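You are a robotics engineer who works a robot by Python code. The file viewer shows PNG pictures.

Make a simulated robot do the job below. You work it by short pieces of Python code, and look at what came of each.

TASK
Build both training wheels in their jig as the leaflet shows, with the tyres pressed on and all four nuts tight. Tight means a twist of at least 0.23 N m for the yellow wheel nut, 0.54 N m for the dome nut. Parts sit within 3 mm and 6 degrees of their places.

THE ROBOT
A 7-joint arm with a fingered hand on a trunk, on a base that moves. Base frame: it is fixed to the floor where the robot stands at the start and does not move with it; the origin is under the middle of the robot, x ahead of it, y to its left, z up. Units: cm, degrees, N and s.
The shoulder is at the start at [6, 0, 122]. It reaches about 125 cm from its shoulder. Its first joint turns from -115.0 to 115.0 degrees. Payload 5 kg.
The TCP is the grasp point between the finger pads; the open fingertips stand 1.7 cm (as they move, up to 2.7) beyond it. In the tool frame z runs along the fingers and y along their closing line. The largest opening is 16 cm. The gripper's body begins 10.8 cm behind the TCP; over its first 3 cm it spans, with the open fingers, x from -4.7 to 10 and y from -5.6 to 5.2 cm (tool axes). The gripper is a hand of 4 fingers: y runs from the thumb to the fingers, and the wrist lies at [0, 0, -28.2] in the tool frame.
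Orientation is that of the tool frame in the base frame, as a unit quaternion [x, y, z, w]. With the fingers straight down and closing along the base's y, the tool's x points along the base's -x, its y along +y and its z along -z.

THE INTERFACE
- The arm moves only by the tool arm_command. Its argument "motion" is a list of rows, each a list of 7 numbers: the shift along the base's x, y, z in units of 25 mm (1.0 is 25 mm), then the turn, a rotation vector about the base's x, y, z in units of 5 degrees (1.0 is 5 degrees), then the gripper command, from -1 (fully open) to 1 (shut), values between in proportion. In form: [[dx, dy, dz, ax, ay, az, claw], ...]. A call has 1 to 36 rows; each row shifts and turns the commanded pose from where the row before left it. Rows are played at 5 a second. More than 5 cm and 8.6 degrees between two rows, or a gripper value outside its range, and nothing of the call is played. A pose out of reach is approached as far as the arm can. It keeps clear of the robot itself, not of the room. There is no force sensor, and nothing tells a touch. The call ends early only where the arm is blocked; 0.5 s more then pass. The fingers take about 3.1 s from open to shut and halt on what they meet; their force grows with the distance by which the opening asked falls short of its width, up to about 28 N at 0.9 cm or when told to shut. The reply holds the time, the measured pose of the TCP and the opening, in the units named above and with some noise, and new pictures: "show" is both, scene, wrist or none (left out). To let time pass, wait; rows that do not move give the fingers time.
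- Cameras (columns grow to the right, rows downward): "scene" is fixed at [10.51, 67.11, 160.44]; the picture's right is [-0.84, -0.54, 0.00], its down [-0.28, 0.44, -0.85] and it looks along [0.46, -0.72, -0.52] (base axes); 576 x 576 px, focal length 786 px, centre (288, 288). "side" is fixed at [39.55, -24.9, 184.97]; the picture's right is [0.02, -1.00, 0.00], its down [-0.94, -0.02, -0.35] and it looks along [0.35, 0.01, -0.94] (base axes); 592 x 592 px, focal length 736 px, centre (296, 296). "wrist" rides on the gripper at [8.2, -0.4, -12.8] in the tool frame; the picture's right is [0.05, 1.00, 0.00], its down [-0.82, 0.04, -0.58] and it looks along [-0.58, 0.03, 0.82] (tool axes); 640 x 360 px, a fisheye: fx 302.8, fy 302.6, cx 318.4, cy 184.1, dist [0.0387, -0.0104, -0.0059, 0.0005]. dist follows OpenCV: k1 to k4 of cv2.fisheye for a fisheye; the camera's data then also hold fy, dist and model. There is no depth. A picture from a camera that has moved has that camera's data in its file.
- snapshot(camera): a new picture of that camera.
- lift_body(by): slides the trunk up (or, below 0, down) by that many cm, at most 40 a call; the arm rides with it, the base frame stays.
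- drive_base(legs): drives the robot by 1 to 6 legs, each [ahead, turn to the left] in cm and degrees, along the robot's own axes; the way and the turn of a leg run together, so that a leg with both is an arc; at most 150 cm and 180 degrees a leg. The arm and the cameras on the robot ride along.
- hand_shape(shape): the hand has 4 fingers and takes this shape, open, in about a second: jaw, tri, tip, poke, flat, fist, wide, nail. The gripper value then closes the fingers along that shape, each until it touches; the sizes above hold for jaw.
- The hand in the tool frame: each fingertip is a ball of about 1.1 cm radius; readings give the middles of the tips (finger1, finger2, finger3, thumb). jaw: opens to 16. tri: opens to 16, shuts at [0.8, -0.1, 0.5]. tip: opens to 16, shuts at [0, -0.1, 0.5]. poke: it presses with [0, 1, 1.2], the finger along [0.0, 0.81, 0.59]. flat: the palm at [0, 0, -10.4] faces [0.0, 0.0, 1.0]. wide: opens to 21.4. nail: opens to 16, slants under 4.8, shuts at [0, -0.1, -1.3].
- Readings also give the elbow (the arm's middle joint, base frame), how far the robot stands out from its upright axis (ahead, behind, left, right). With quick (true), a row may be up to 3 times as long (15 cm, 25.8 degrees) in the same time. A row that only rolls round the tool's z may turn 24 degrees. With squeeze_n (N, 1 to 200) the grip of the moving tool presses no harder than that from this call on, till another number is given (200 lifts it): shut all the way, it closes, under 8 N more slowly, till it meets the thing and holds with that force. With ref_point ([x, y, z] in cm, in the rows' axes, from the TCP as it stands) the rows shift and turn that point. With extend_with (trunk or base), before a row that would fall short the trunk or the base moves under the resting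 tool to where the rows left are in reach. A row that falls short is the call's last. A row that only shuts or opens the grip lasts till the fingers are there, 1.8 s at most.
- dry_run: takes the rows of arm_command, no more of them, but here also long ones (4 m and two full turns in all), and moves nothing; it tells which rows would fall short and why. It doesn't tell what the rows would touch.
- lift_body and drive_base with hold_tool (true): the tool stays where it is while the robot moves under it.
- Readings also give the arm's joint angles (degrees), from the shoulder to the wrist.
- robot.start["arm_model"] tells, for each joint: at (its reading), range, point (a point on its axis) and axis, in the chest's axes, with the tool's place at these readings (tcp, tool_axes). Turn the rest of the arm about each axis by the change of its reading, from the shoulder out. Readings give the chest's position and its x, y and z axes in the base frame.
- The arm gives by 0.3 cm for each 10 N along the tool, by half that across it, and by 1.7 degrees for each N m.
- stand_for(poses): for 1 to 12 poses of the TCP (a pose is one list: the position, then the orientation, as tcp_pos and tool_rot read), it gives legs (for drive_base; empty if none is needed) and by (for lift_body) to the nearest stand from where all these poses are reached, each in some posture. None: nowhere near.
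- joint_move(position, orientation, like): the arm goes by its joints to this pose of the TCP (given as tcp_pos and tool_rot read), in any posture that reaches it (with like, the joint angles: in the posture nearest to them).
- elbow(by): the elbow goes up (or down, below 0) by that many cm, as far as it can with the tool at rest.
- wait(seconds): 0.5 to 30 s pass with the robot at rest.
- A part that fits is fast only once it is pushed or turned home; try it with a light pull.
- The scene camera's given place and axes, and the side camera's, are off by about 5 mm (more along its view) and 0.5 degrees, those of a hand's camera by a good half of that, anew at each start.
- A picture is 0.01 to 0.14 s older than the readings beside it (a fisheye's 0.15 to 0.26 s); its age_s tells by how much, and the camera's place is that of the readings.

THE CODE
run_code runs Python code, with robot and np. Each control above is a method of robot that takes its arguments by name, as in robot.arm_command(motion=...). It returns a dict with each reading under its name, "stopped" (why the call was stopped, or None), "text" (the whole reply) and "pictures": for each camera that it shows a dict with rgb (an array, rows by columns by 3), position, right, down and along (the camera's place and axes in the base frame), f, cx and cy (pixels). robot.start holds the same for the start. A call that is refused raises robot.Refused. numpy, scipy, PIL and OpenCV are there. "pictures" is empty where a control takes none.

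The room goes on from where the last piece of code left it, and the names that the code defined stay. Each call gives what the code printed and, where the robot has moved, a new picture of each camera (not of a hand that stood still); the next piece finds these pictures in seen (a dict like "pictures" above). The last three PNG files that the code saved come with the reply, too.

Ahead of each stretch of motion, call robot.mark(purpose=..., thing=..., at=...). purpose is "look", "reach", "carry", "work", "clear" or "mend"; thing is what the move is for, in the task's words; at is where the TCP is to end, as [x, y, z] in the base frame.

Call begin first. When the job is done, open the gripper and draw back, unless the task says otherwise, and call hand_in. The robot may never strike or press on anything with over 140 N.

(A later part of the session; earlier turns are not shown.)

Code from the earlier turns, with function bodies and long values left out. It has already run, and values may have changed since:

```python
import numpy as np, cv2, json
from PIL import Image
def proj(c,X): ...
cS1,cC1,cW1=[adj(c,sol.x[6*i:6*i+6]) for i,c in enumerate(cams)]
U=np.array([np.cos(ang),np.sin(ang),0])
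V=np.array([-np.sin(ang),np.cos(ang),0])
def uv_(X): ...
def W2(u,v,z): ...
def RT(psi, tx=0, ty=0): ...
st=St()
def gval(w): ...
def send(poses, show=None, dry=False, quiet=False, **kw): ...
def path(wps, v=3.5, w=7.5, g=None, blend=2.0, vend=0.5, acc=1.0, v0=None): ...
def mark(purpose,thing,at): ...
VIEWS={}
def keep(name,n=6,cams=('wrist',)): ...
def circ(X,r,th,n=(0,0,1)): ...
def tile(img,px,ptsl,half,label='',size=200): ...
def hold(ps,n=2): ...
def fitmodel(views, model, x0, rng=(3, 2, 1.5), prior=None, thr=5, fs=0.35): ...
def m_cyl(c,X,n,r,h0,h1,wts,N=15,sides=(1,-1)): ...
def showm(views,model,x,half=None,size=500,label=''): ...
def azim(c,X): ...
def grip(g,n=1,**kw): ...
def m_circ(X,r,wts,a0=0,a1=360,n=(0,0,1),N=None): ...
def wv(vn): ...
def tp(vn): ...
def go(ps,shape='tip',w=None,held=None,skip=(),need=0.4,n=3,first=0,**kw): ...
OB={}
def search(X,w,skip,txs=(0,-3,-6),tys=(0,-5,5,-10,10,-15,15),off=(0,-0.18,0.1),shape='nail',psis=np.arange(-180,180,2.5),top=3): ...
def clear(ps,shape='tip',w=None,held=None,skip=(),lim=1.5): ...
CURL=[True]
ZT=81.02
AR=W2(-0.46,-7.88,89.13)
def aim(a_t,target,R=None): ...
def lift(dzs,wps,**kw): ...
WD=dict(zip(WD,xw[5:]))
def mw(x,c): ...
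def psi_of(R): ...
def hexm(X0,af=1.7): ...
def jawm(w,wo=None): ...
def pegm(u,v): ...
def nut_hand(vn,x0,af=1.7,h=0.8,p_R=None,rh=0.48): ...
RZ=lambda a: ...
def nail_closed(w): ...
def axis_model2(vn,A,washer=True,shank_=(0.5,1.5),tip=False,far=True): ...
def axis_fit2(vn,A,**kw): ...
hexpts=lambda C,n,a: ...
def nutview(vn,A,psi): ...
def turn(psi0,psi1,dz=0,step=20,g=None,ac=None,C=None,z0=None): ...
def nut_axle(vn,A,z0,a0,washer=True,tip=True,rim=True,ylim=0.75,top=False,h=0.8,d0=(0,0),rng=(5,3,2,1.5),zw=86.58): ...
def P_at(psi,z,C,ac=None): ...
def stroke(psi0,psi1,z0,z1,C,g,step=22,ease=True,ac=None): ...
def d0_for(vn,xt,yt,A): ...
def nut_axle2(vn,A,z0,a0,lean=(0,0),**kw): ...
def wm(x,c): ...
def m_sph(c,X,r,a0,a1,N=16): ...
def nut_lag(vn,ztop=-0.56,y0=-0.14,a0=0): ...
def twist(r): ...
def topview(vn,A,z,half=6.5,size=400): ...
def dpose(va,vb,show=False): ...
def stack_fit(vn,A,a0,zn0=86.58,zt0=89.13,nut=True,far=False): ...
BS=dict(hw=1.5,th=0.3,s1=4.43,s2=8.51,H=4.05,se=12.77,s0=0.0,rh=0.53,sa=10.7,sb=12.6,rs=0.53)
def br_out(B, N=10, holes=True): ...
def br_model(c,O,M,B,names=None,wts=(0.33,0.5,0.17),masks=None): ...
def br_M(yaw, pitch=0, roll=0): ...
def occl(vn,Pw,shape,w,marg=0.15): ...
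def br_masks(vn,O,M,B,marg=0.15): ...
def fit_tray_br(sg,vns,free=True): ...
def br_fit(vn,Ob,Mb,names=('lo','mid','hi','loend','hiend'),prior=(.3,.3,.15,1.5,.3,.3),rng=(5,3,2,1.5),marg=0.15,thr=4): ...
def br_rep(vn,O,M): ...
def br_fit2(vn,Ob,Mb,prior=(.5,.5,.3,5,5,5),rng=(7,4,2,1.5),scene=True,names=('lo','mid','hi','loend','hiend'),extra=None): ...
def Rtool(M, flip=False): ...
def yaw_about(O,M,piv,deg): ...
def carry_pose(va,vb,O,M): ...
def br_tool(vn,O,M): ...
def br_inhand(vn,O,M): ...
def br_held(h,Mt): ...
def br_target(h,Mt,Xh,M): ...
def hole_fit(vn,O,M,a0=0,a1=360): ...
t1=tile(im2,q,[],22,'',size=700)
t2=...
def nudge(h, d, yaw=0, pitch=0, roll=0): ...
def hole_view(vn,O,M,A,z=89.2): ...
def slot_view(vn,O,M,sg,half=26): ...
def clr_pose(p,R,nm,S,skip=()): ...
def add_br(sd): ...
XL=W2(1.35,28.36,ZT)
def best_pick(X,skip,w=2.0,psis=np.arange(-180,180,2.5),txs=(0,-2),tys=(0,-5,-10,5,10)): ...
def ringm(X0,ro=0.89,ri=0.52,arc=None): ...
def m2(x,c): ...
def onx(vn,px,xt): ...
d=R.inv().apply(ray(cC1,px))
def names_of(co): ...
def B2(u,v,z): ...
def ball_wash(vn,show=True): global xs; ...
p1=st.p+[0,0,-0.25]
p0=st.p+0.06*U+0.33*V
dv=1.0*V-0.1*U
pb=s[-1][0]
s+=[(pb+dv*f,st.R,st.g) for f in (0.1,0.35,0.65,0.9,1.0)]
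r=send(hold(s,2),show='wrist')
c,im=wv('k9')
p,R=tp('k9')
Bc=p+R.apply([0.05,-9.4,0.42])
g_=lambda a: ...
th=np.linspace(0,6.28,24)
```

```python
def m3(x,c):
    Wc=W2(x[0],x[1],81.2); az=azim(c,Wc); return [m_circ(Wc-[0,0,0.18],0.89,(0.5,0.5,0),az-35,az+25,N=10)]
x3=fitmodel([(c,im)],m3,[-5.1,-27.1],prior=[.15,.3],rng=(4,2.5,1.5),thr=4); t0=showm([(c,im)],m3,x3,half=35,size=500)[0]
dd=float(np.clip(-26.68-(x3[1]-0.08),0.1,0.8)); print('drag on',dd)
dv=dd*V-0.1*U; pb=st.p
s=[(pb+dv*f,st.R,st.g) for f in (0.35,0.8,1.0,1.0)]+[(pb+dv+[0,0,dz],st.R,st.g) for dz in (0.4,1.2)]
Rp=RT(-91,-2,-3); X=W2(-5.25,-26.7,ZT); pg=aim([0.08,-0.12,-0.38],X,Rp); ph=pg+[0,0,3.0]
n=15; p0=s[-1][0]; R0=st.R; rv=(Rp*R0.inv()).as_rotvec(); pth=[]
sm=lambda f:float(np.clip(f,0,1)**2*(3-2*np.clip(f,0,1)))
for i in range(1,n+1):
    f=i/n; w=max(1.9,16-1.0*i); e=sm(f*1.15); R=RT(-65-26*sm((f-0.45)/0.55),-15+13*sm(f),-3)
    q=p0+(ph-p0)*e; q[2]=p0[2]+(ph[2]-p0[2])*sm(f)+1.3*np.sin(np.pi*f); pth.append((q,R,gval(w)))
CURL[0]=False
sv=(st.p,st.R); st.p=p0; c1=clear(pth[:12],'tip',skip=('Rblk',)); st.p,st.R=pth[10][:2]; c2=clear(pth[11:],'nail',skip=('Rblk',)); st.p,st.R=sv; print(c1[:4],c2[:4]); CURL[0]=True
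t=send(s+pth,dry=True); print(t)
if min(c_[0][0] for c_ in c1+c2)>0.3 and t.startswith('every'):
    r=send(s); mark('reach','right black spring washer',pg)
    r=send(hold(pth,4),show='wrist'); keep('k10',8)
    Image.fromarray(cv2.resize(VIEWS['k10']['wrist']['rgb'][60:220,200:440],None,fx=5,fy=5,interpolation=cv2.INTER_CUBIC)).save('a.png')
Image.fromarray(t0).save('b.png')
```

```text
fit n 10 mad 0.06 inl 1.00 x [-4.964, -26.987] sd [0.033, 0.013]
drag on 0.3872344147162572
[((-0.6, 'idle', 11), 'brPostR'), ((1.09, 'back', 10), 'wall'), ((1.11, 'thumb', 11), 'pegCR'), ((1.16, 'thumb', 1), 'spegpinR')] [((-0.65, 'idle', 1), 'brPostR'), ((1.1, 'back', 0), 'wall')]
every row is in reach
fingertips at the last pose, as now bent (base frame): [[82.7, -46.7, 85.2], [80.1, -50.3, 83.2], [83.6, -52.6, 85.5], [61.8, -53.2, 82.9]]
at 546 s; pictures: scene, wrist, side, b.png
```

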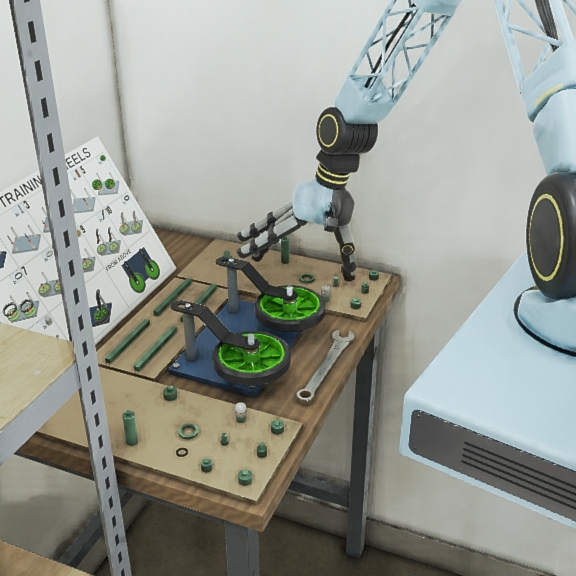

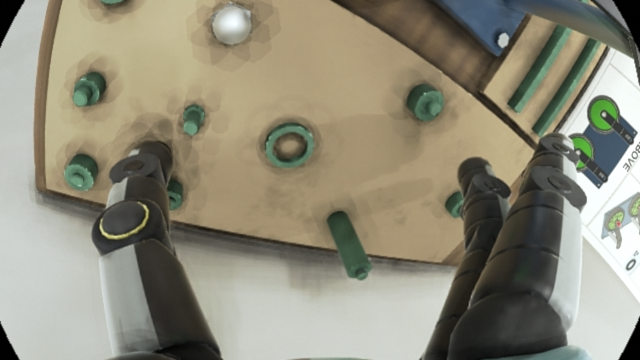

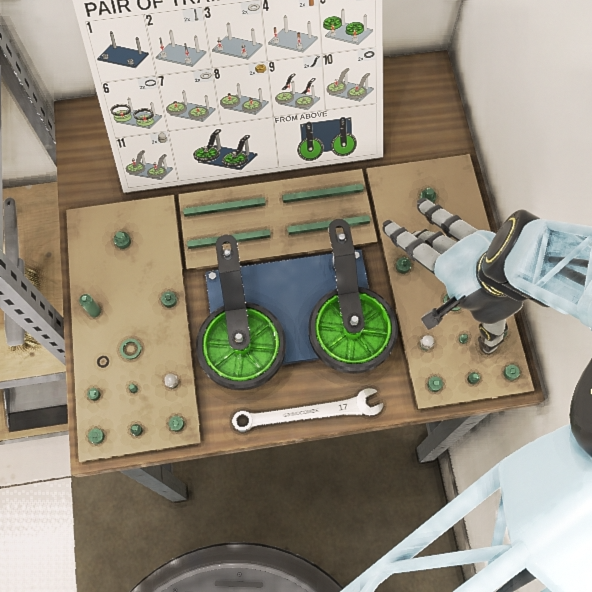

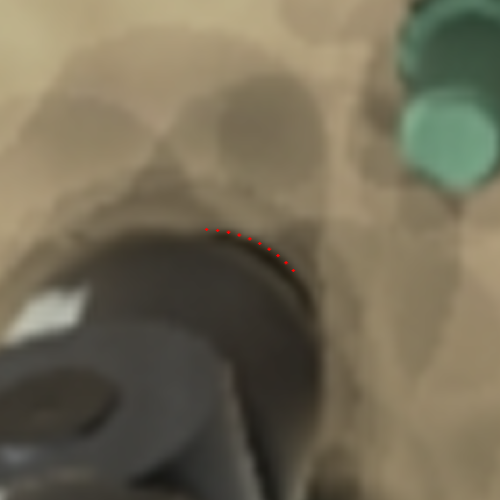

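```python
OB['brPostR']=('c',np.array([9.26,-28.95,86.25]),0.9,0.0); OB['brPinR']=('c',np.array([9.26,-28.95,87.1]),0.42,0.0)
CURL[0]=False
for v in (-27.0,-26.7,-26.3,-25.8,-25.0):
    print(v,[(u,)+best_pick(W2(u,v,ZT),('Rblk',),w=1.8,psis=np.arange(-100,-52,2.),txs=(-2,),tys=(0,-4,-8))[:4:] for u in (-7.0,-6.5,-6.0,-5.5,-5.0)])
CURL[0]=True
```

```text
-27.0 [(-7.0, 0.46, -96.0, -2, -8), (-6.5, 0.47, -94.0, -2, -8), (-6.0, 0.5, -94.0, -2, -8), (-5.5, 0.49, -94.0, -2, -8), (-5.0, 0.53, -94.0, -2, -8)]
-26.7 [(-7.0, 0.56, -94.0, -2, 0), (-6.5, 0.55, -94.0, -2, 0), (-6.0, 0.52, -92.0, -2, 0), (-5.5, 0.49, -94.0, -2, 0), (-5.0, 0.49, -94.0, -2, 0)]
-26.3 [(-7.0, 0.52, -86.0, -2, 0), (-6.5, 0.56, -86.0, -2, 0), (-6.0, 0.45, -84.0, -2, -4), (-5.5, 0.35, -82.0, -2, -4), (-5.0, 0.28, -80.0, -2, -8)]
-25.8 [(-7.0, 0.04, -84.0, -2, 0), (-6.5, 0.07, -84.0, -2, 0), (-6.0, 0.12, -84.0, -2, 0), (-5.5, 0.09, -84.0, -2, 0), (-5.0, 0.08, -82.0, -2, 0)]
-25.0 [(-7.0, -0.09, -54.0, -2, -8), (-6.5, -0.41, -54.0, -2, -8), (-6.0, -0.68, -84.0, -2, 0), (-5.5, -0.61, -86.0, -2, 0), (-5.0, -0.52, -84.0, -2, 0)]
at 546 s; pictures: none, as the robot has not moved
```

```python
dv=0.47*V-1.3*U; pb=st.p
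s=[(pb+dv*f,st.R,st.g) for f in (0.1,0.32,0.56,0.8,0.95,1.0,1.0)]+[(pb+dv+[0,0,dz],st.R,st.g) for dz in (0.4,1.2)]
Rp=RT(-90,-2,-1); X=W2(-6.3,-26.6,ZT); pg=aim([0.08,-0.12,-0.38],X,Rp); ph=pg+[0,0,2.6]
n=15; p0=s[-1][0]; pth=[]
for i in range(1,n+1):
    f=i/n; w=max(1.9,16-1.0*i); e=sm(f*1.2); R=RT(-65-25*sm((f-0.5)/0.5),-15+13*sm(f),-3+2*f)
    q=p0+(ph-p0)*e; q[2]=p0[2]+(ph[2]-p0[2])*sm(f)+1.6*np.sin(np.pi*f); pth.append((q,R,gval(w)))
CURL[0]=False
sv=(st.p,st.R); c0_=clear(s,'tip',skip=('Rblk','trayR','table')); st.p=p0; c1=clear(pth[:11],'tip',skip=('Rblk',)); st.p,st.R=pth[9][:2]; c2=clear(pth[10:],'nail',skip=('Rblk',)); st.p,st.R=sv; print(c0_[:3],c1[:4],c2[:4]); CURL[0]=True
t=send(s+pth,dry=True); print(t)
if min(c_[0][0] for c_ in c1+c2)>0.3 and t.startswith('every'):
    mark('work','right black spring washer',pb+dv); r=send(s); mark('reach','right black spring washer',pg)
    r=send(hold(pth,5),show='wrist'); keep('k10',8)
    Image.fromarray(cv2.resize(VIEWS['k10']['wrist']['rgb'][60:220,200:440],None,fx=5,fy=5,interpolation=cv2.INTER_CUBIC)).save('a.png')
```

```text
[((0.98, 'thumb', 0), 'pegDR'), ((1.34, 'thumb', 5), 'pegCR'), ((1.35, 'thumb', 0), 'pegDpinR')] [((0.62, 'back', 10), 'wall'), ((0.91, 'thumb', 10), 'pegCR'), ((0.99, 'thumb', 10), 'pegCpinR'), ((1.37, 'idle', 10), 'brPostR')] [((0.47, 'idle', 3), 'brPostR'), ((0.62, 'back', 0), 'wall'), ((0.95, 'idle', 3), 'brPinR'), ((1.44, 'thumb', 4), 'pegBpinR')]
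every row is in reach
fingertips at the last pose, as now bent (base frame): [[81.5, -46.7, 84.9], [79.0, -50.2, 82.8], [82.5, -52.6, 85.0], [60.7, -53.4, 82.5]]
t 548.1 stop None bench [  1.5  -22.53  86.36] err [-0.22  0.01  0.13] rerr [-0.08 -0.01  0.01] w 15.97 q [54.3, 48.5, 24.0, 110.7, -14.3, 16.8, -61.6] elbow [-29.34 -15.89 152.12]
t 552.6 stop None bench [ -6.22 -26.84  83.1 ] err [-0.01 -0.12 -0.12] rerr [-0.21  0.1   0.1 ] w 1.96 q [42.0, 48.0, 5.5, 109.8, -9.7, 20.6, -40.2] elbow [-23.56 -11.84 152.3 ]
at 553 s; pictures: scene, wrist, side, a.png
```

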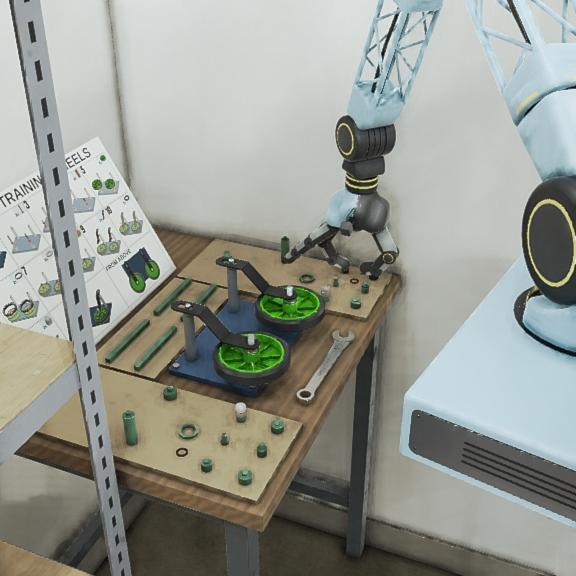

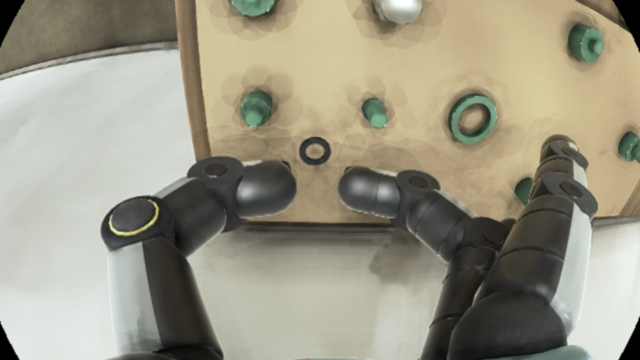

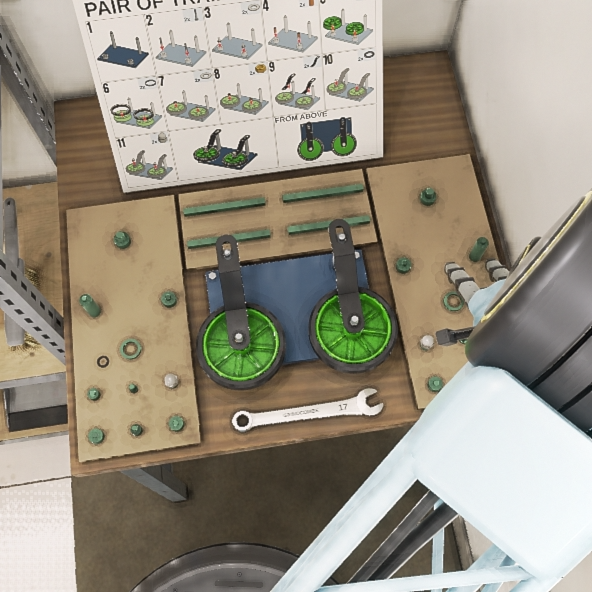

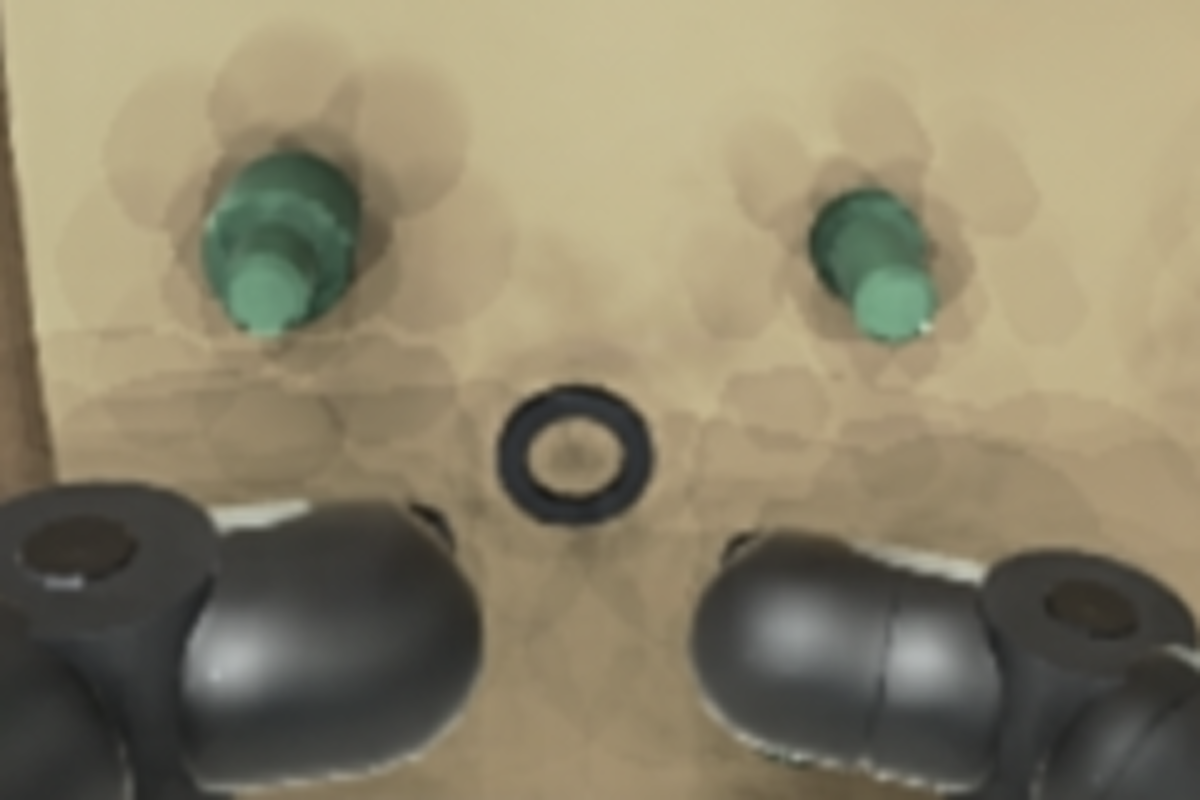

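```python
def blk_tray(vn,X0):
    c,im=wv(vn)
    def m(x,c):
        Wc=W2(x[0],x[1],ZT+x[4]); az=azim(c,Wc)
        return [m_circ(Wc*[1,1,0]+[0,0,ZT],x[2],(0.5,0.5,0),az-70,az+70,N=14),m_circ(Wc,x[2],(0.5,0.5,0),az+110,az+250,N=14),m_circ(Wc,x[3],(-0.5,-0.5,0),az-70,az+70,N=10),m_circ(Wc*[1,1,0]+[0,0,ZT],x[3],(-0.5,-0.5,0),az+110,az+250,N=10)]
    x=fitmodel([(c,im)],m,[X0[0],X0[1],0.89,0.54,0.18],prior=[.4,.4,.05,.05,.08],rng=(6,3,2,1.5),thr=4)
    return W2(x[0],x[1],ZT),showm([(c,im)],m,x,half=30,size=600)[0]
X,t=blk_tray('k10',(-6.2,-26.7)); Image.fromarray(t).save('a.png')
p,R=tp('k10'); print('in tool',R.inv().apply(X-p))
pg=st.p+(X-R.apply([0.06,-0.14,-0.38])-p); pg[2]=80.66; print(uv_(pg))
CURL[0]=False; print(clear([(pg,st.R,st.g)],'nail',1.9,skip=('Rblk','trayR','table'))[:5]); CURL[0]=True
r=send(hold(path([(pg,st.R)],v=1.0,vend=0.3),1))
r=grip(1.0,6,squeeze_n=5); keep('k11',6); print(r['fingertips'])
Image.fromarray(cv2.resize(VIEWS['k11']['wrist']['rgb'][120:230,240:400],None,fx=7,fy=7,interpolation=cv2.INTER_CUBIC)).save('b.png')
```

```text
fit n 48 mad 0.08 inl 1.00 x [-6.274, -26.644, 0.876, 0.542, 0.175] sd [0.007, 0.017, 0.014, 0.012, 0.054]
in tool [ 0.24 -0.12  2.08]
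[ -6.09 -26.59  80.66]
[((0.56, 'thumb', 0), 'pegBR'), ((0.6, 'idle', 0), 'brPostR'), ((0.62, 'thumb', 0), 'pegCR'), ((0.89, 'thumb', 0), 'pegBpinR'), ((0.98, 'f2', 0), 'spegR')]
t 553.6 stop None bench [ -6.22 -26.55  80.9 ] err [-0.14  0.02  0.24] rerr [-0.16  0.12  0.02] w 1.98 q [41.4, 50.5, 4.9, 109.1, -9.9, 18.8, -39.8] elbow [-22.41 -12.78 150.26]
t 555.3 stop None bench [ -5.93 -26.6   80.86] err [0.16 0.02 0.2 ] rerr [ 0.16 -0.73  0.14] w 1.03 q [42.4, 50.4, 5.9, 109.3, -9.7, 18.2, -40.4] elbow [-22.87 -13.08 150.56]
[[3.03, 11.17, -0.56], [0.05, 1.46, -1.2], [-3.0, 11.25, -0.38], [0.07, -1.93, -1.44]]
at 555 s; pictures: scene, wrist, side, a.png, b.png
```

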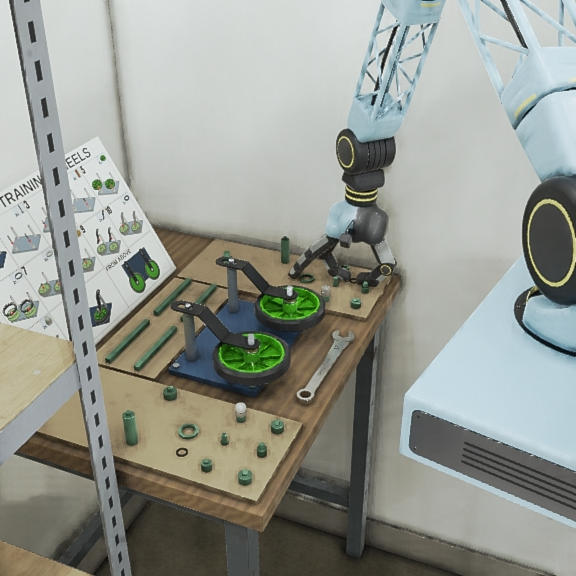

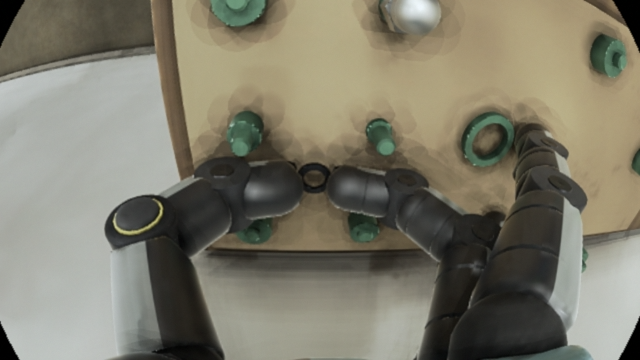

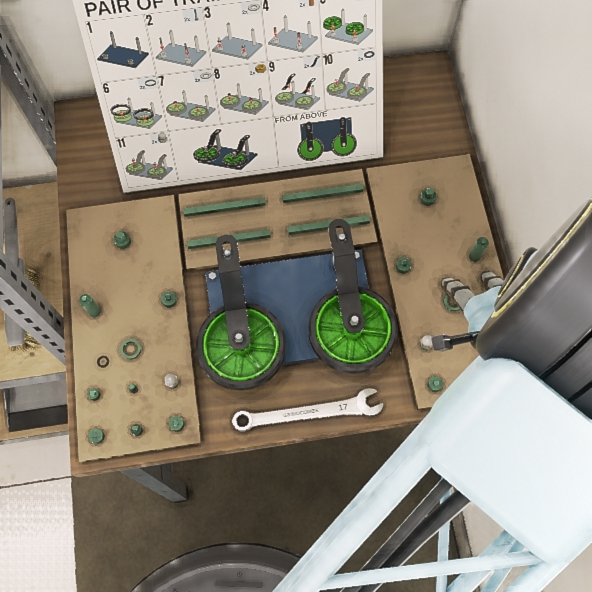

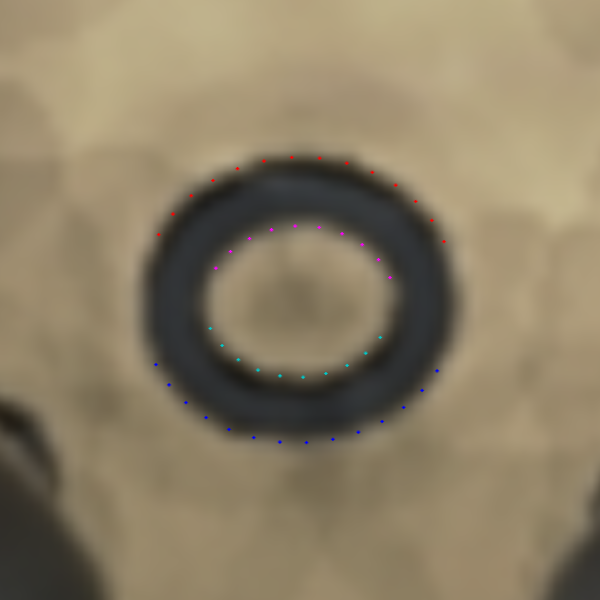

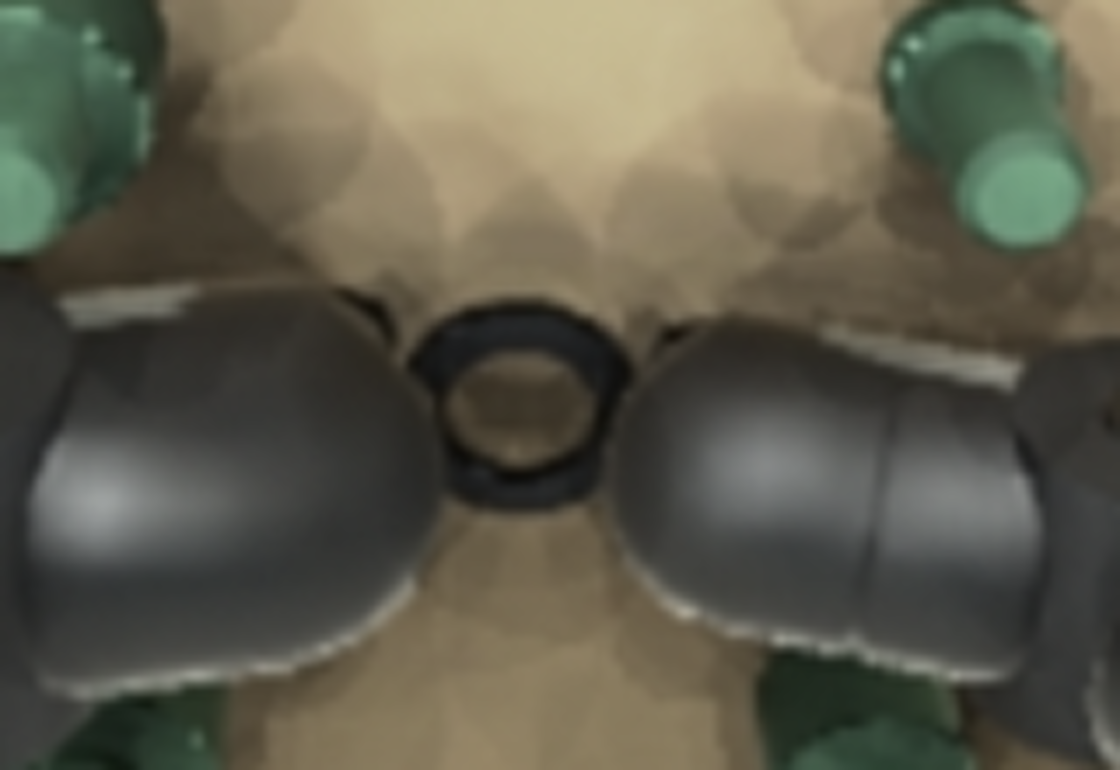

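```python
OB.pop('Rblk',None)
aw=np.array([0.06,-0.22,-0.36]); Rt=RT(-150,-1.5,-0.7); pT=aim(aw,AR*[1,1,0]+[0,0,89.22+0.18+0.45],Rt); print(uv_(pT))
mark('carry','right black spring washer',pT)
pth=lift([0.8,1.6,2.6,4.0],[(st.p+[0,0,8]+0.8*V,st.R),(W2(-3.0,-17,92.5),RT(-112,-2,-1)),(pT+[0,0,2.0],Rt),(pT,Rt)],v=2.6,w=7,acc=0.7,blend=1.8,vend=0.3)
CURL[0]=False; print([c_ for c_ in clear(pth,'nail',1.0) if c_[0][2]>1][:8])
r=go(pth,'nail',1.0,need=0.4,first=2,skip=('trayR','table','axleR')); CURL[0]=True; keep('k12',8,('wrist','scene')); print(r['fingertips'])
Image.fromarray(cv2.resize((255*(VIEWS['k12']['wrist']['rgb'][120:230,240:400]/255.)**0.6).astype(np.uint8),None,fx=7,fy=7,interpolation=cv2.INTER_CUBIC)).save('b.png')
```

```text
[-0.42 -8.15 89.48]
[((0.7, 'thumb', 17), 'axleR'), ((1.06, 'idle', 4), 'brPinR'), ((1.17, 'back', 3), 'wall')]
18 rows [((0.55, 'thumb', 0), 'pegBR'), ((0.6, 'idle', 0), 'brPostR'), ((0.62, 'thumb', 0), 'pegCR'), ((0.87, 'thumb', 0), 'pegBpinR'), ((1.06, 'f2', 0), 'pegDR')]
t 559.6 stop None bench [-0.5  -8.22 89.35] err [-0.07 -0.08 -0.13] rerr [-0.26 -0.05  0.38] w 0.99 q [10.4, 37.9, -10.1, 121.2, 13.6, 20.7, 18.0] elbow [-16.7   6.5 158.7]
[[3.02, 10.29, 0.19], [0.05, 1.46, -1.2], [-2.97, 10.73, -0.15], [0.07, -1.93, -1.44]]
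at 560 s; pictures: scene, wrist, side, b.png
```

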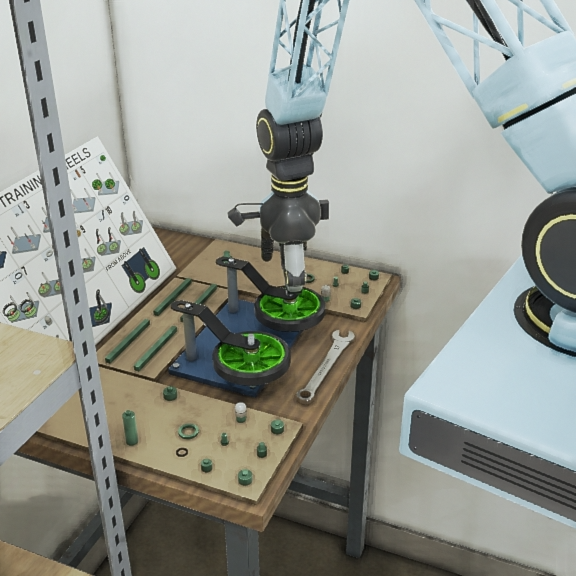

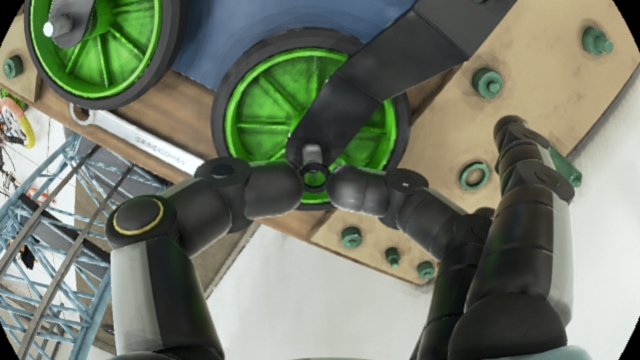

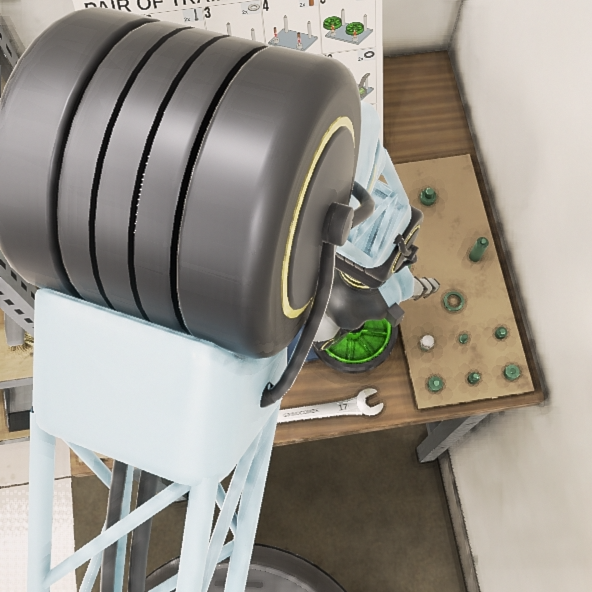

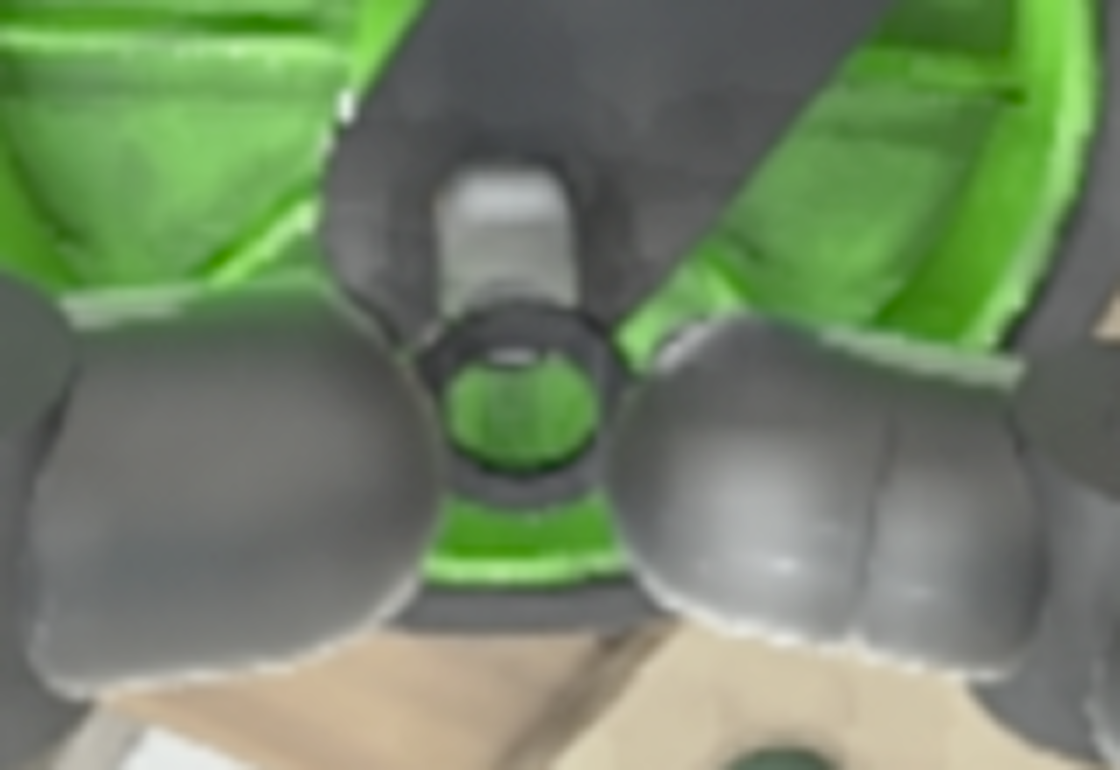

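```python
def blk_hand(vn,z=-0.35):
    p,R=tp(vn); c,im=wv(vn); n=R.apply([0,0,-1.])
    def m(x,c):
        C=p+R.apply([x[0],x[1],z]); az=azim(c,C)
        return [m_circ(C-n*0.175,0.876,(0.5,0.5,0),az-45,az+45,n,N=10),m_circ(C,0.876,(0.5,0.5,0),az+150,az+210,n,N=8),m_circ(C,0.542,(-0.5,-0.5,0),az-80,az+80,n,N=12),m_circ(C-n*0.175,0.542,(-0.5,-0.5,0),az+110,az+250,n,N=10)]
    x=fitmodel([(c,im)],m,[0.05,-0.2],prior=[.3,.3],rng=(4,2.5,1.5),thr=3)
    return np.r_[x,z],showm([(c,im)],m,x,half=30,size=500)[0]
def axle_top(vn,A,zt=89.22,zb=87.66,rim=True):
    p,R=tp(vn); c,im=wv(vn); zc=0.5*(p[2]+VIEWS[vn]['cmd'][2]); az=azim(c,A)
    def m(x,c):
        C=A*[1,1,0]+x[0]*U+x[1]*V+[0,0,x[2]]
        o=[m_cyl(c,C,(0,0,1),0.485,zb+0.15,zb+1.0,(-0.5,-0.5,0),N=8),m_circ(C+[0,0,zb],0.485,(-0.5,-0.5,0),az-50,az+50,N=8)]
        if rim:
            a=m_circ(C+x[3]*U+x[4]*V+[0,0,86.38-WD['dt']],WD['ri'],(0,1,0),az-85,az+85,N=40); d=uv_(a[0]); s=uv_(A)
            k=~((d[:,0]>s[0])&(np.abs(d[:,1]-s[1])<3.3)); o.append((a[0][k],a[1][k],a[2][k],a[3]))
        return o
    x=fitmodel([(c,im)],m,[0,0,p[2]-zc,0,0],prior=[.25,.25,.05,.04,.04],rng=(4,2.5,1.5),thr=4)
    Tt=A*[1,1,0]+x[0]*U+x[1]*V+[0,0,zt+x[2]]
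    th=np.linspace(0,6.28,24)
    return Tt,tile(im,proj(c,Tt),[proj(c,a[0]) for a in m(x,c)]+[proj(c,circ(Tt,0.39,th))],30,vn,size=500)
aw,t1=blk_hand('k11'); aw2,t2=blk_hand('k12'); Tt,t3=axle_top('k12',AR); p,R=tp('k12')
d=Tt-(p+R.apply(aw)); print('aw',aw,aw2,'axle tip - washer top (u,v,z)',np.round([d@U,d@V,d[2]],3))
Image.fromarray(np.hstack([t1,t2,t3])).save('a.png')
```

```text
fit n 40 mad 0.15 inl 1.00 x [-0.067, -0.128] sd [0.006, 0.009]
fit n 39 mad 0.18 inl 0.97 x [-0.051, -0.12] sd [0.007, 0.009]
Traceback (most recent call last):
  File "code278", line 21, in <module>
    aw,t1=blk_hand('k11'); aw2,t2=blk_hand('k12'); Tt,t3=axle_top('k12',AR); p,R=tp('k12')
                                                         ~~~~~~~~^^^^^^^^^^
  File "code278", line 17, in axle_top
    x=fitmodel([(c,im)],m,[0,0,p[2]-zc,0,0],prior=[.25,.25,.05,.04,.04],rng=(4,2.5,1.5),thr=4)
  File "code14", line 28, in fitmodel
    s=least_squares(f,x,loss='cauchy',f_scale=fs); x=s.x
  File "code14", line 25, in f
    for (P_,_,_,_),(e,nr,ok) in zip(model(x,c),dd): r.append(np.sum((proj(c,P_[ok])-e[ok])*nr[ok],1))
                                                                            ~~^^^^
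IndexError: boolean index did not match indexed array along axis 0; size of axis is 20 but size of corresponding boolean axis is 21
at 560 s; pictures: none, as the robot has not moved
```

```python
def axle_top(vn,A,zt=89.22,zb=87.66,rim=True):
    p,R=tp(vn); c,im=wv(vn); zc=0.5*(p[2]+VIEWS[vn]['cmd'][2]); az=azim(c,A)
    a0=m_circ(A*[1,1,0]+[0,0,86.38-WD['dt']],WD['ri'],(0,1,0),az-85,az+85,N=40)[0]; q=proj(c,a0)
    ol=np.vstack([a[0] for a in br_model(c,A*[1,1,0]+[0,0,87.52],br_M(0),BS,('lo','mid'))]); hull=cv2.convexHull(proj(c,ol).astype(np.float32))
    k=np.array([cv2.pointPolygonTest(hull,(float(a),float(b)),True)<-6 for a,b in q])&~occl(vn,a0,'nail',VIEWS[vn]['r']['width'],0.3)
    def m(x,c):
        C=A*[1,1,0]+x[0]*U+x[1]*V+[0,0,x[2]]
        o=[m_cyl(c,C,(0,0,1),0.485,zb+0.15,zb+1.0,(-0.5,-0.5,0),N=8),m_circ(C+[0,0,zb],0.485,(-0.5,-0.5,0),az-50,az+50,N=8)]
        if rim:
            a=m_circ(C+x[3]*U+x[4]*V+[0,0,86.38-WD['dt']],WD['ri'],(0,1,0),az-85,az+85,N=40); o.append((a[0][k],a[1][k],a[2][k],a[3]))
        return o
    x=fitmodel([(c,im)],m,[0,0,p[2]-zc,0,0],prior=[.25,.25,.05,.04,.04],rng=(4,2.5,1.5),thr=4)
    Tt=A*[1,1,0]+x[0]*U+x[1]*V+[0,0,zt+x[2]]
    th=np.linspace(0,6.28,24)
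    return Tt,tile(im,proj(c,Tt),[proj(c,a[0]) for a in m(x,c)]+[proj(c,circ(Tt,0.39,th))],30,vn,size=500)
aw,t1=blk_hand('k11'); aw2,t2=blk_hand('k12'); Tt,t3=axle_top('k12',AR); p,R=tp('k12')
d=Tt-(p+R.apply(aw)); print('aw',aw,aw2,'axle tip - washer top (u,v,z)',np.round([d@U,d@V,d[2]],3))
Image.fromarray(np.hstack([t1,t2,t3])).save('a.png')
```

```text
fit n 40 mad 0.15 inl 1.00 x [-0.067, -0.128] sd [0.006, 0.009]
fit n 39 mad 0.18 inl 0.97 x [-0.051, -0.12] sd [0.007, 0.009]
fit n 49 mad 0.18 inl 0.88 x [0.116, 0.009, -0.055, 0.048, 0.031] sd [0.031, 0.023, 0.062, 0.022, 0.024]
aw [-0.07 -0.13 -0.35] [-0.05 -0.12 -0.35] axle tip - washer top (u,v,z) [ 0.28  0.26 -0.53]
at 560 s; pictures: a.png
```

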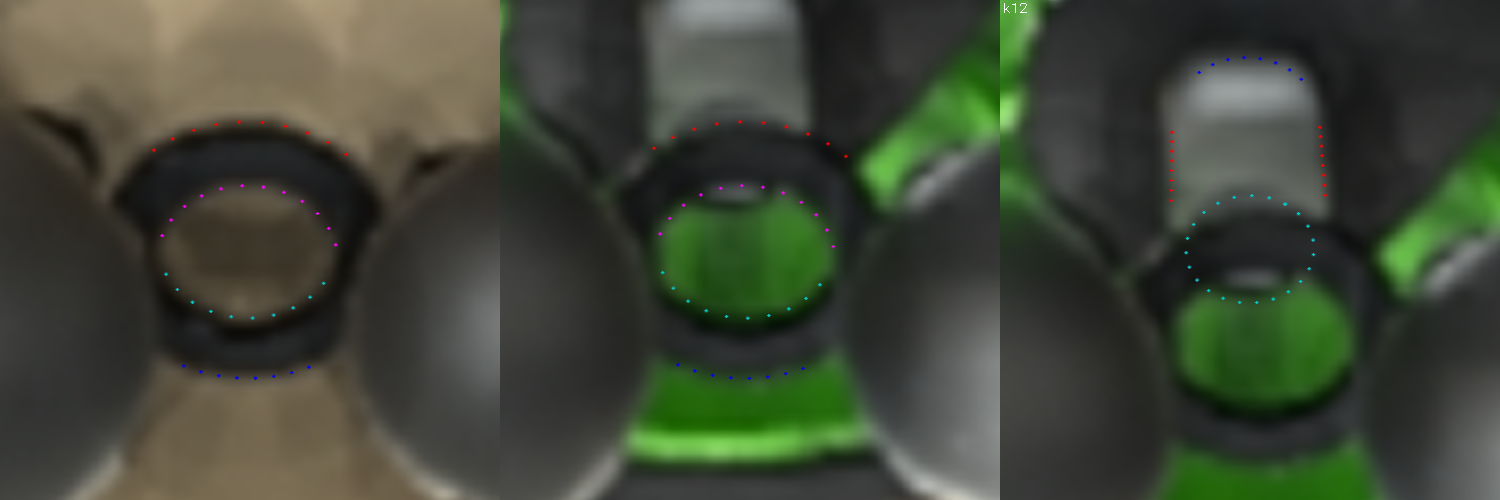

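```python
p1=st.p+d*[1,1,0]+[0,0,-0.1]
r=send(hold([(0.5*(p1+st.p),st.R,st.g),(p1,st.R,st.g)],3),show='wrist'); keep('k13',8)
Tt,t3=axle_top('k13',AR); p,R=tp('k13'); d=Tt-(p+R.apply(aw2)); print('axle tip - washer top (u,v,z)',np.round([d@U,d@V,d[2]],3),'tool',R.inv().apply(d))
c,im=wv('k13'); Image.fromarray(np.hstack([t3,tile(g_(im),proj(c,Tt),[],30,'',size=500)])).save('a.png')
```

```text
t 560.7 stop None bench [-0.24 -7.88 89.39] err [-0.11 -0.01  0.02] rerr [-0.19 -0.04  0.38] w 0.99 q [10.0, 38.2, -10.2, 121.0, 13.6, 20.7, 18.3] elbow [-16.3    6.88 158.5 ]
fit n 45 mad 0.14 inl 0.87 x [0.065, 0.087, 0.043, 0.029, 0.034] sd [0.039, 0.028, 0.08, 0.022, 0.03]
axle tip - washer top (u,v,z) [-0.04 -0.   -0.48] tool [-0.03 -0.04  0.48]
at 561 s; pictures: scene, wrist, side, a.png
```

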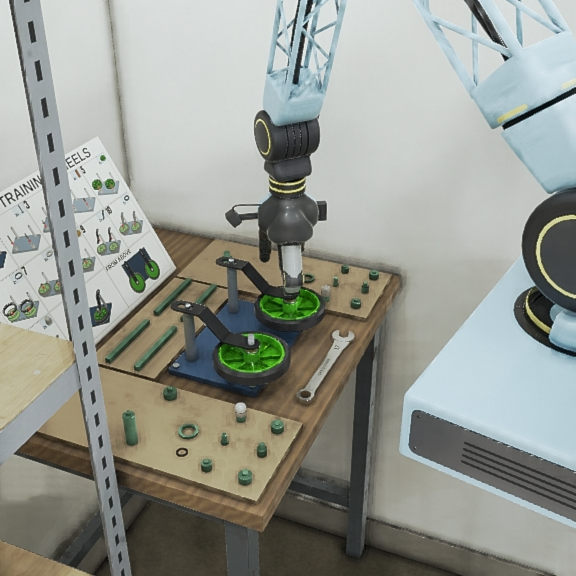

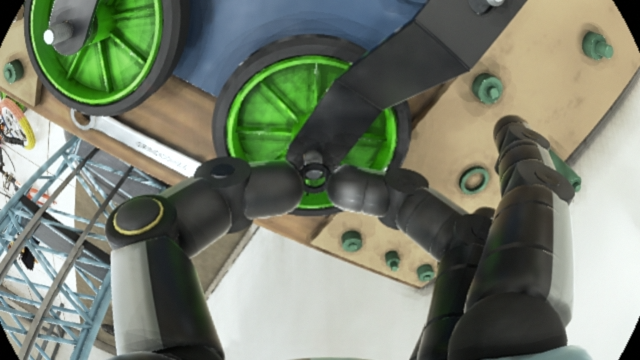

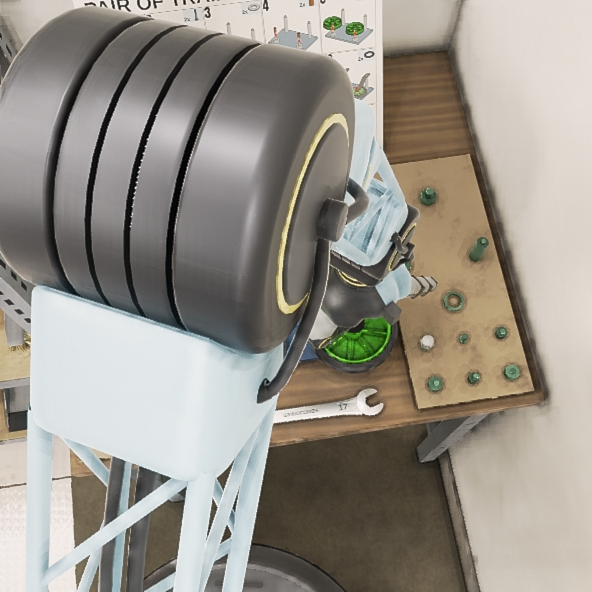

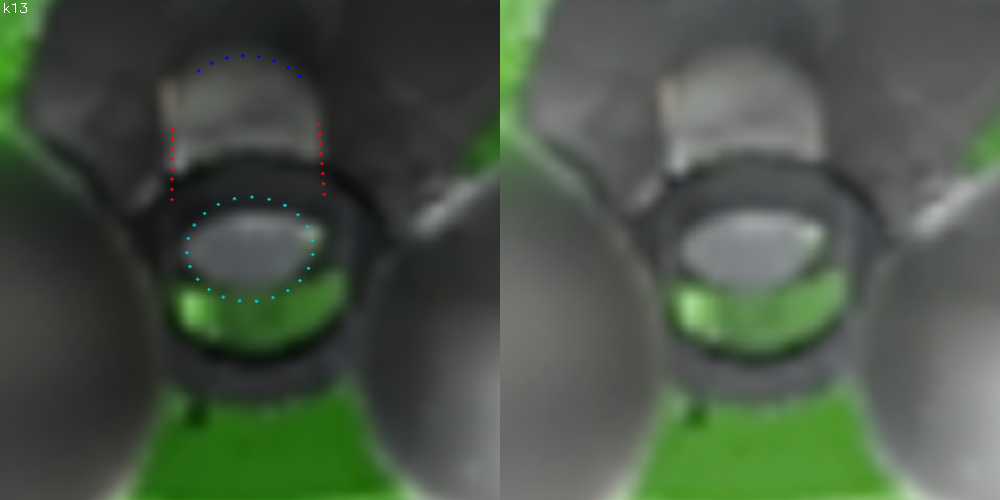

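```python
p1=st.p+st.R.apply([0.0,-0.04,0])
s=[(p1+[0,0,-dz],st.R,st.g) for dz in (0.15,0.35,0.6,0.85,1.05)]
r=send(hold(s,3),show='wrist'); keep('k14',8)
c,im=wv('k14'); p,R=tp('k14'); Image.fromarray(tile(g_(im),proj(c,p+R.apply(aw2)),[],35,'',size=800)).save('a.png')
```

```text
t 562.4 stop None bench [-0.23 -7.77 88.41] err [-0.09  0.08  0.09] rerr [-0.15 -0.08  0.32] w 0.99 q [10.4, 39.3, -9.7, 120.8, 13.9, 19.7, 18.1] elbow [-15.51   6.54 157.85]
at 562 s; pictures: scene, wrist, side, a.png
```

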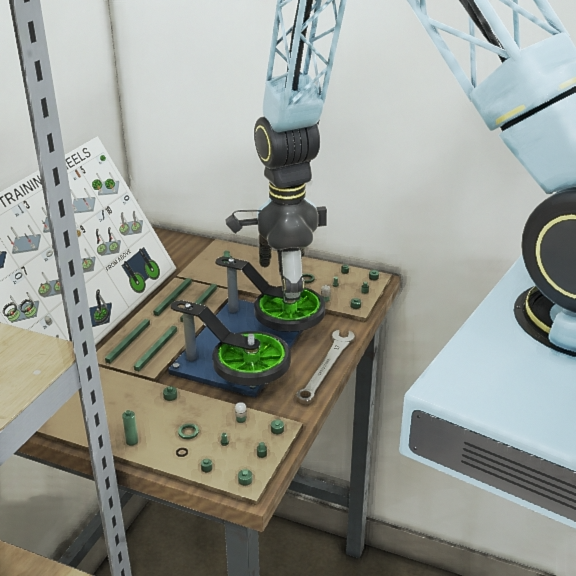

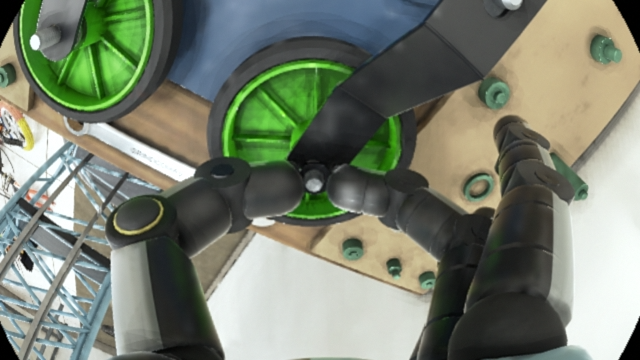

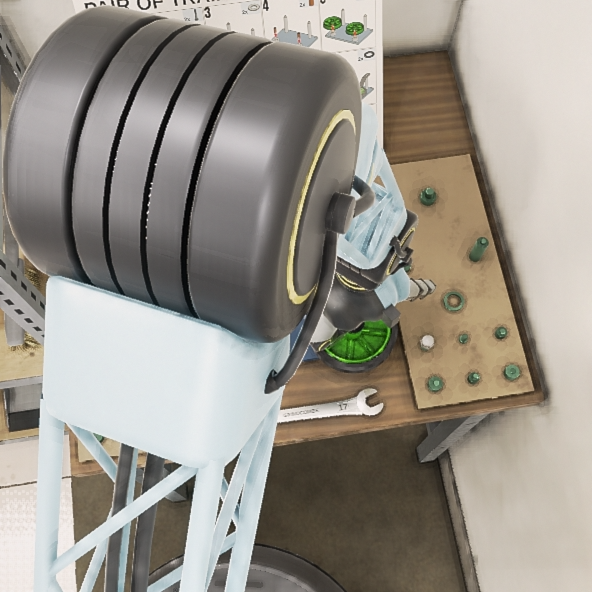

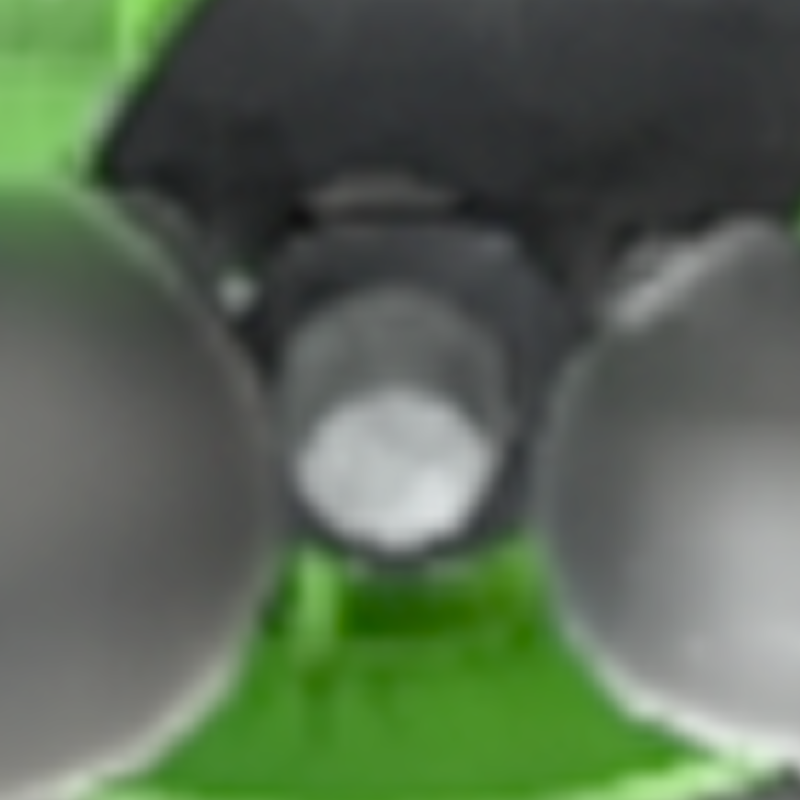

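```python
r=send([(st.p+[0,0,-0.18],st.R,st.g),(st.p+[0,0,-0.3],st.R,st.g)])
mark('clear','right black spring washer',st.p+[0,0,4])
r=grip(gval(2.0),4,squeeze_n=200); keep('k15',8,('wrist','scene'))
c,im=wv('k15'); Tt,t3=axle_top('k15',AR,zb=87.84); th=np.linspace(0,6.28,30); C_=Tt.copy(); C_[2]=87.84
Image.fromarray(np.hstack([tile(g_(im),proj(c,C_),[],35,'',size=700),tile(g_(im),proj(c,C_),[proj(c,circ(C_,0.876,th))],35,'',size=700)])).save('a.png')
OB['brPostL']=('c',np.array([9.26,29.2,86.25]),0.9,0.0); OB['brPinL']=('c',np.array([9.26,29.2,87.1]),0.42,0.0)
CURL[0]=False; search(XL,1.8,('Lblk',),txs=(0,-1,-2),tys=(0,-3,3),off=(0.0,-0.12,-0.2),psis=np.arange(100,200,1.),top=4); CURL[0]=True
for k in ('cupL','domeL','pegAL','spegL','spegpinL','pegDL'): print(k,OB[k])
```

```text
t 563.0 stop None bench [-0.23 -7.91 88.05] err [-0.06 -0.06  0.02] rerr [-0.16 -0.09  0.42] w 0.99 q [10.4, 39.6, -9.6, 120.8, 14.0, 19.5, 18.1] elbow [-15.4    6.21 157.88]
t 564.7 stop None bench [-0.1  -7.86 88.08] err [0.06 0.01 0.05] rerr [-0.15 -0.02  0.24] w 1.95 q [10.5, 39.6, -9.6, 120.8, 14.0, 19.4, 18.1] elbow [-15.56   6.36 157.7 ]
fit n 38 mad 0.13 inl 0.95 x [-0.207, -0.083, 0.028, 0.449, 0.235] sd [0.035, 0.026, 0.06, 0.022, 0.026]
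  tx 0 [(0.45, 154.0, 0, ('cupL', 'f2')), (0.45, 155.0, 3, ('asmL', 'idle')), (0.39, 154.0, -3, ('cupL', 'f2')), (0.15, 112.0, 3, ('pegAL', 'idle'))]
  tx -1 [(0.46, 154.0, 0, ('asmL', 'idle')), (0.42, 153.0, -3, ('pegAL', 'idle')), (0.38, 154.0, 3, ('asmL', 'idle')), (0.18, 112.0, 3, ('brPostL', 'thumb'))]
  tx -2 [(0.45, 153.0, -3, ('asmL', 'idle')), (0.38, 153.0, 0, ('pegAL', 'idle')), (0.27, 154.0, 3, ('asmL', 'idle')), (0.17, 113.0, 3, ('pegAL', 'idle'))]
cupL ('c', array([ 2.53, 24.25, 81.42]), 1.54, np.float64(0.0))
domeL ('c', array([-3.5 , 18.68, 84.1 ]), 1.0, np.float64(0.0))
pegAL ('c', array([-9.5 , 18.62, 82.3 ]), 1.05, 0.0)
spegL ('c', array([-3.46, 24.23, 81.55]), 0.56, 0.0)
spegpinL ('c', array([-3.46, 24.23, 82.75]), 0.38, 0.0)
pegDL ('c', array([-3.5 , 29.77, 82.3 ]), 0.87, 0.0)
at 565 s; pictures: scene, wrist, side, a.png
```

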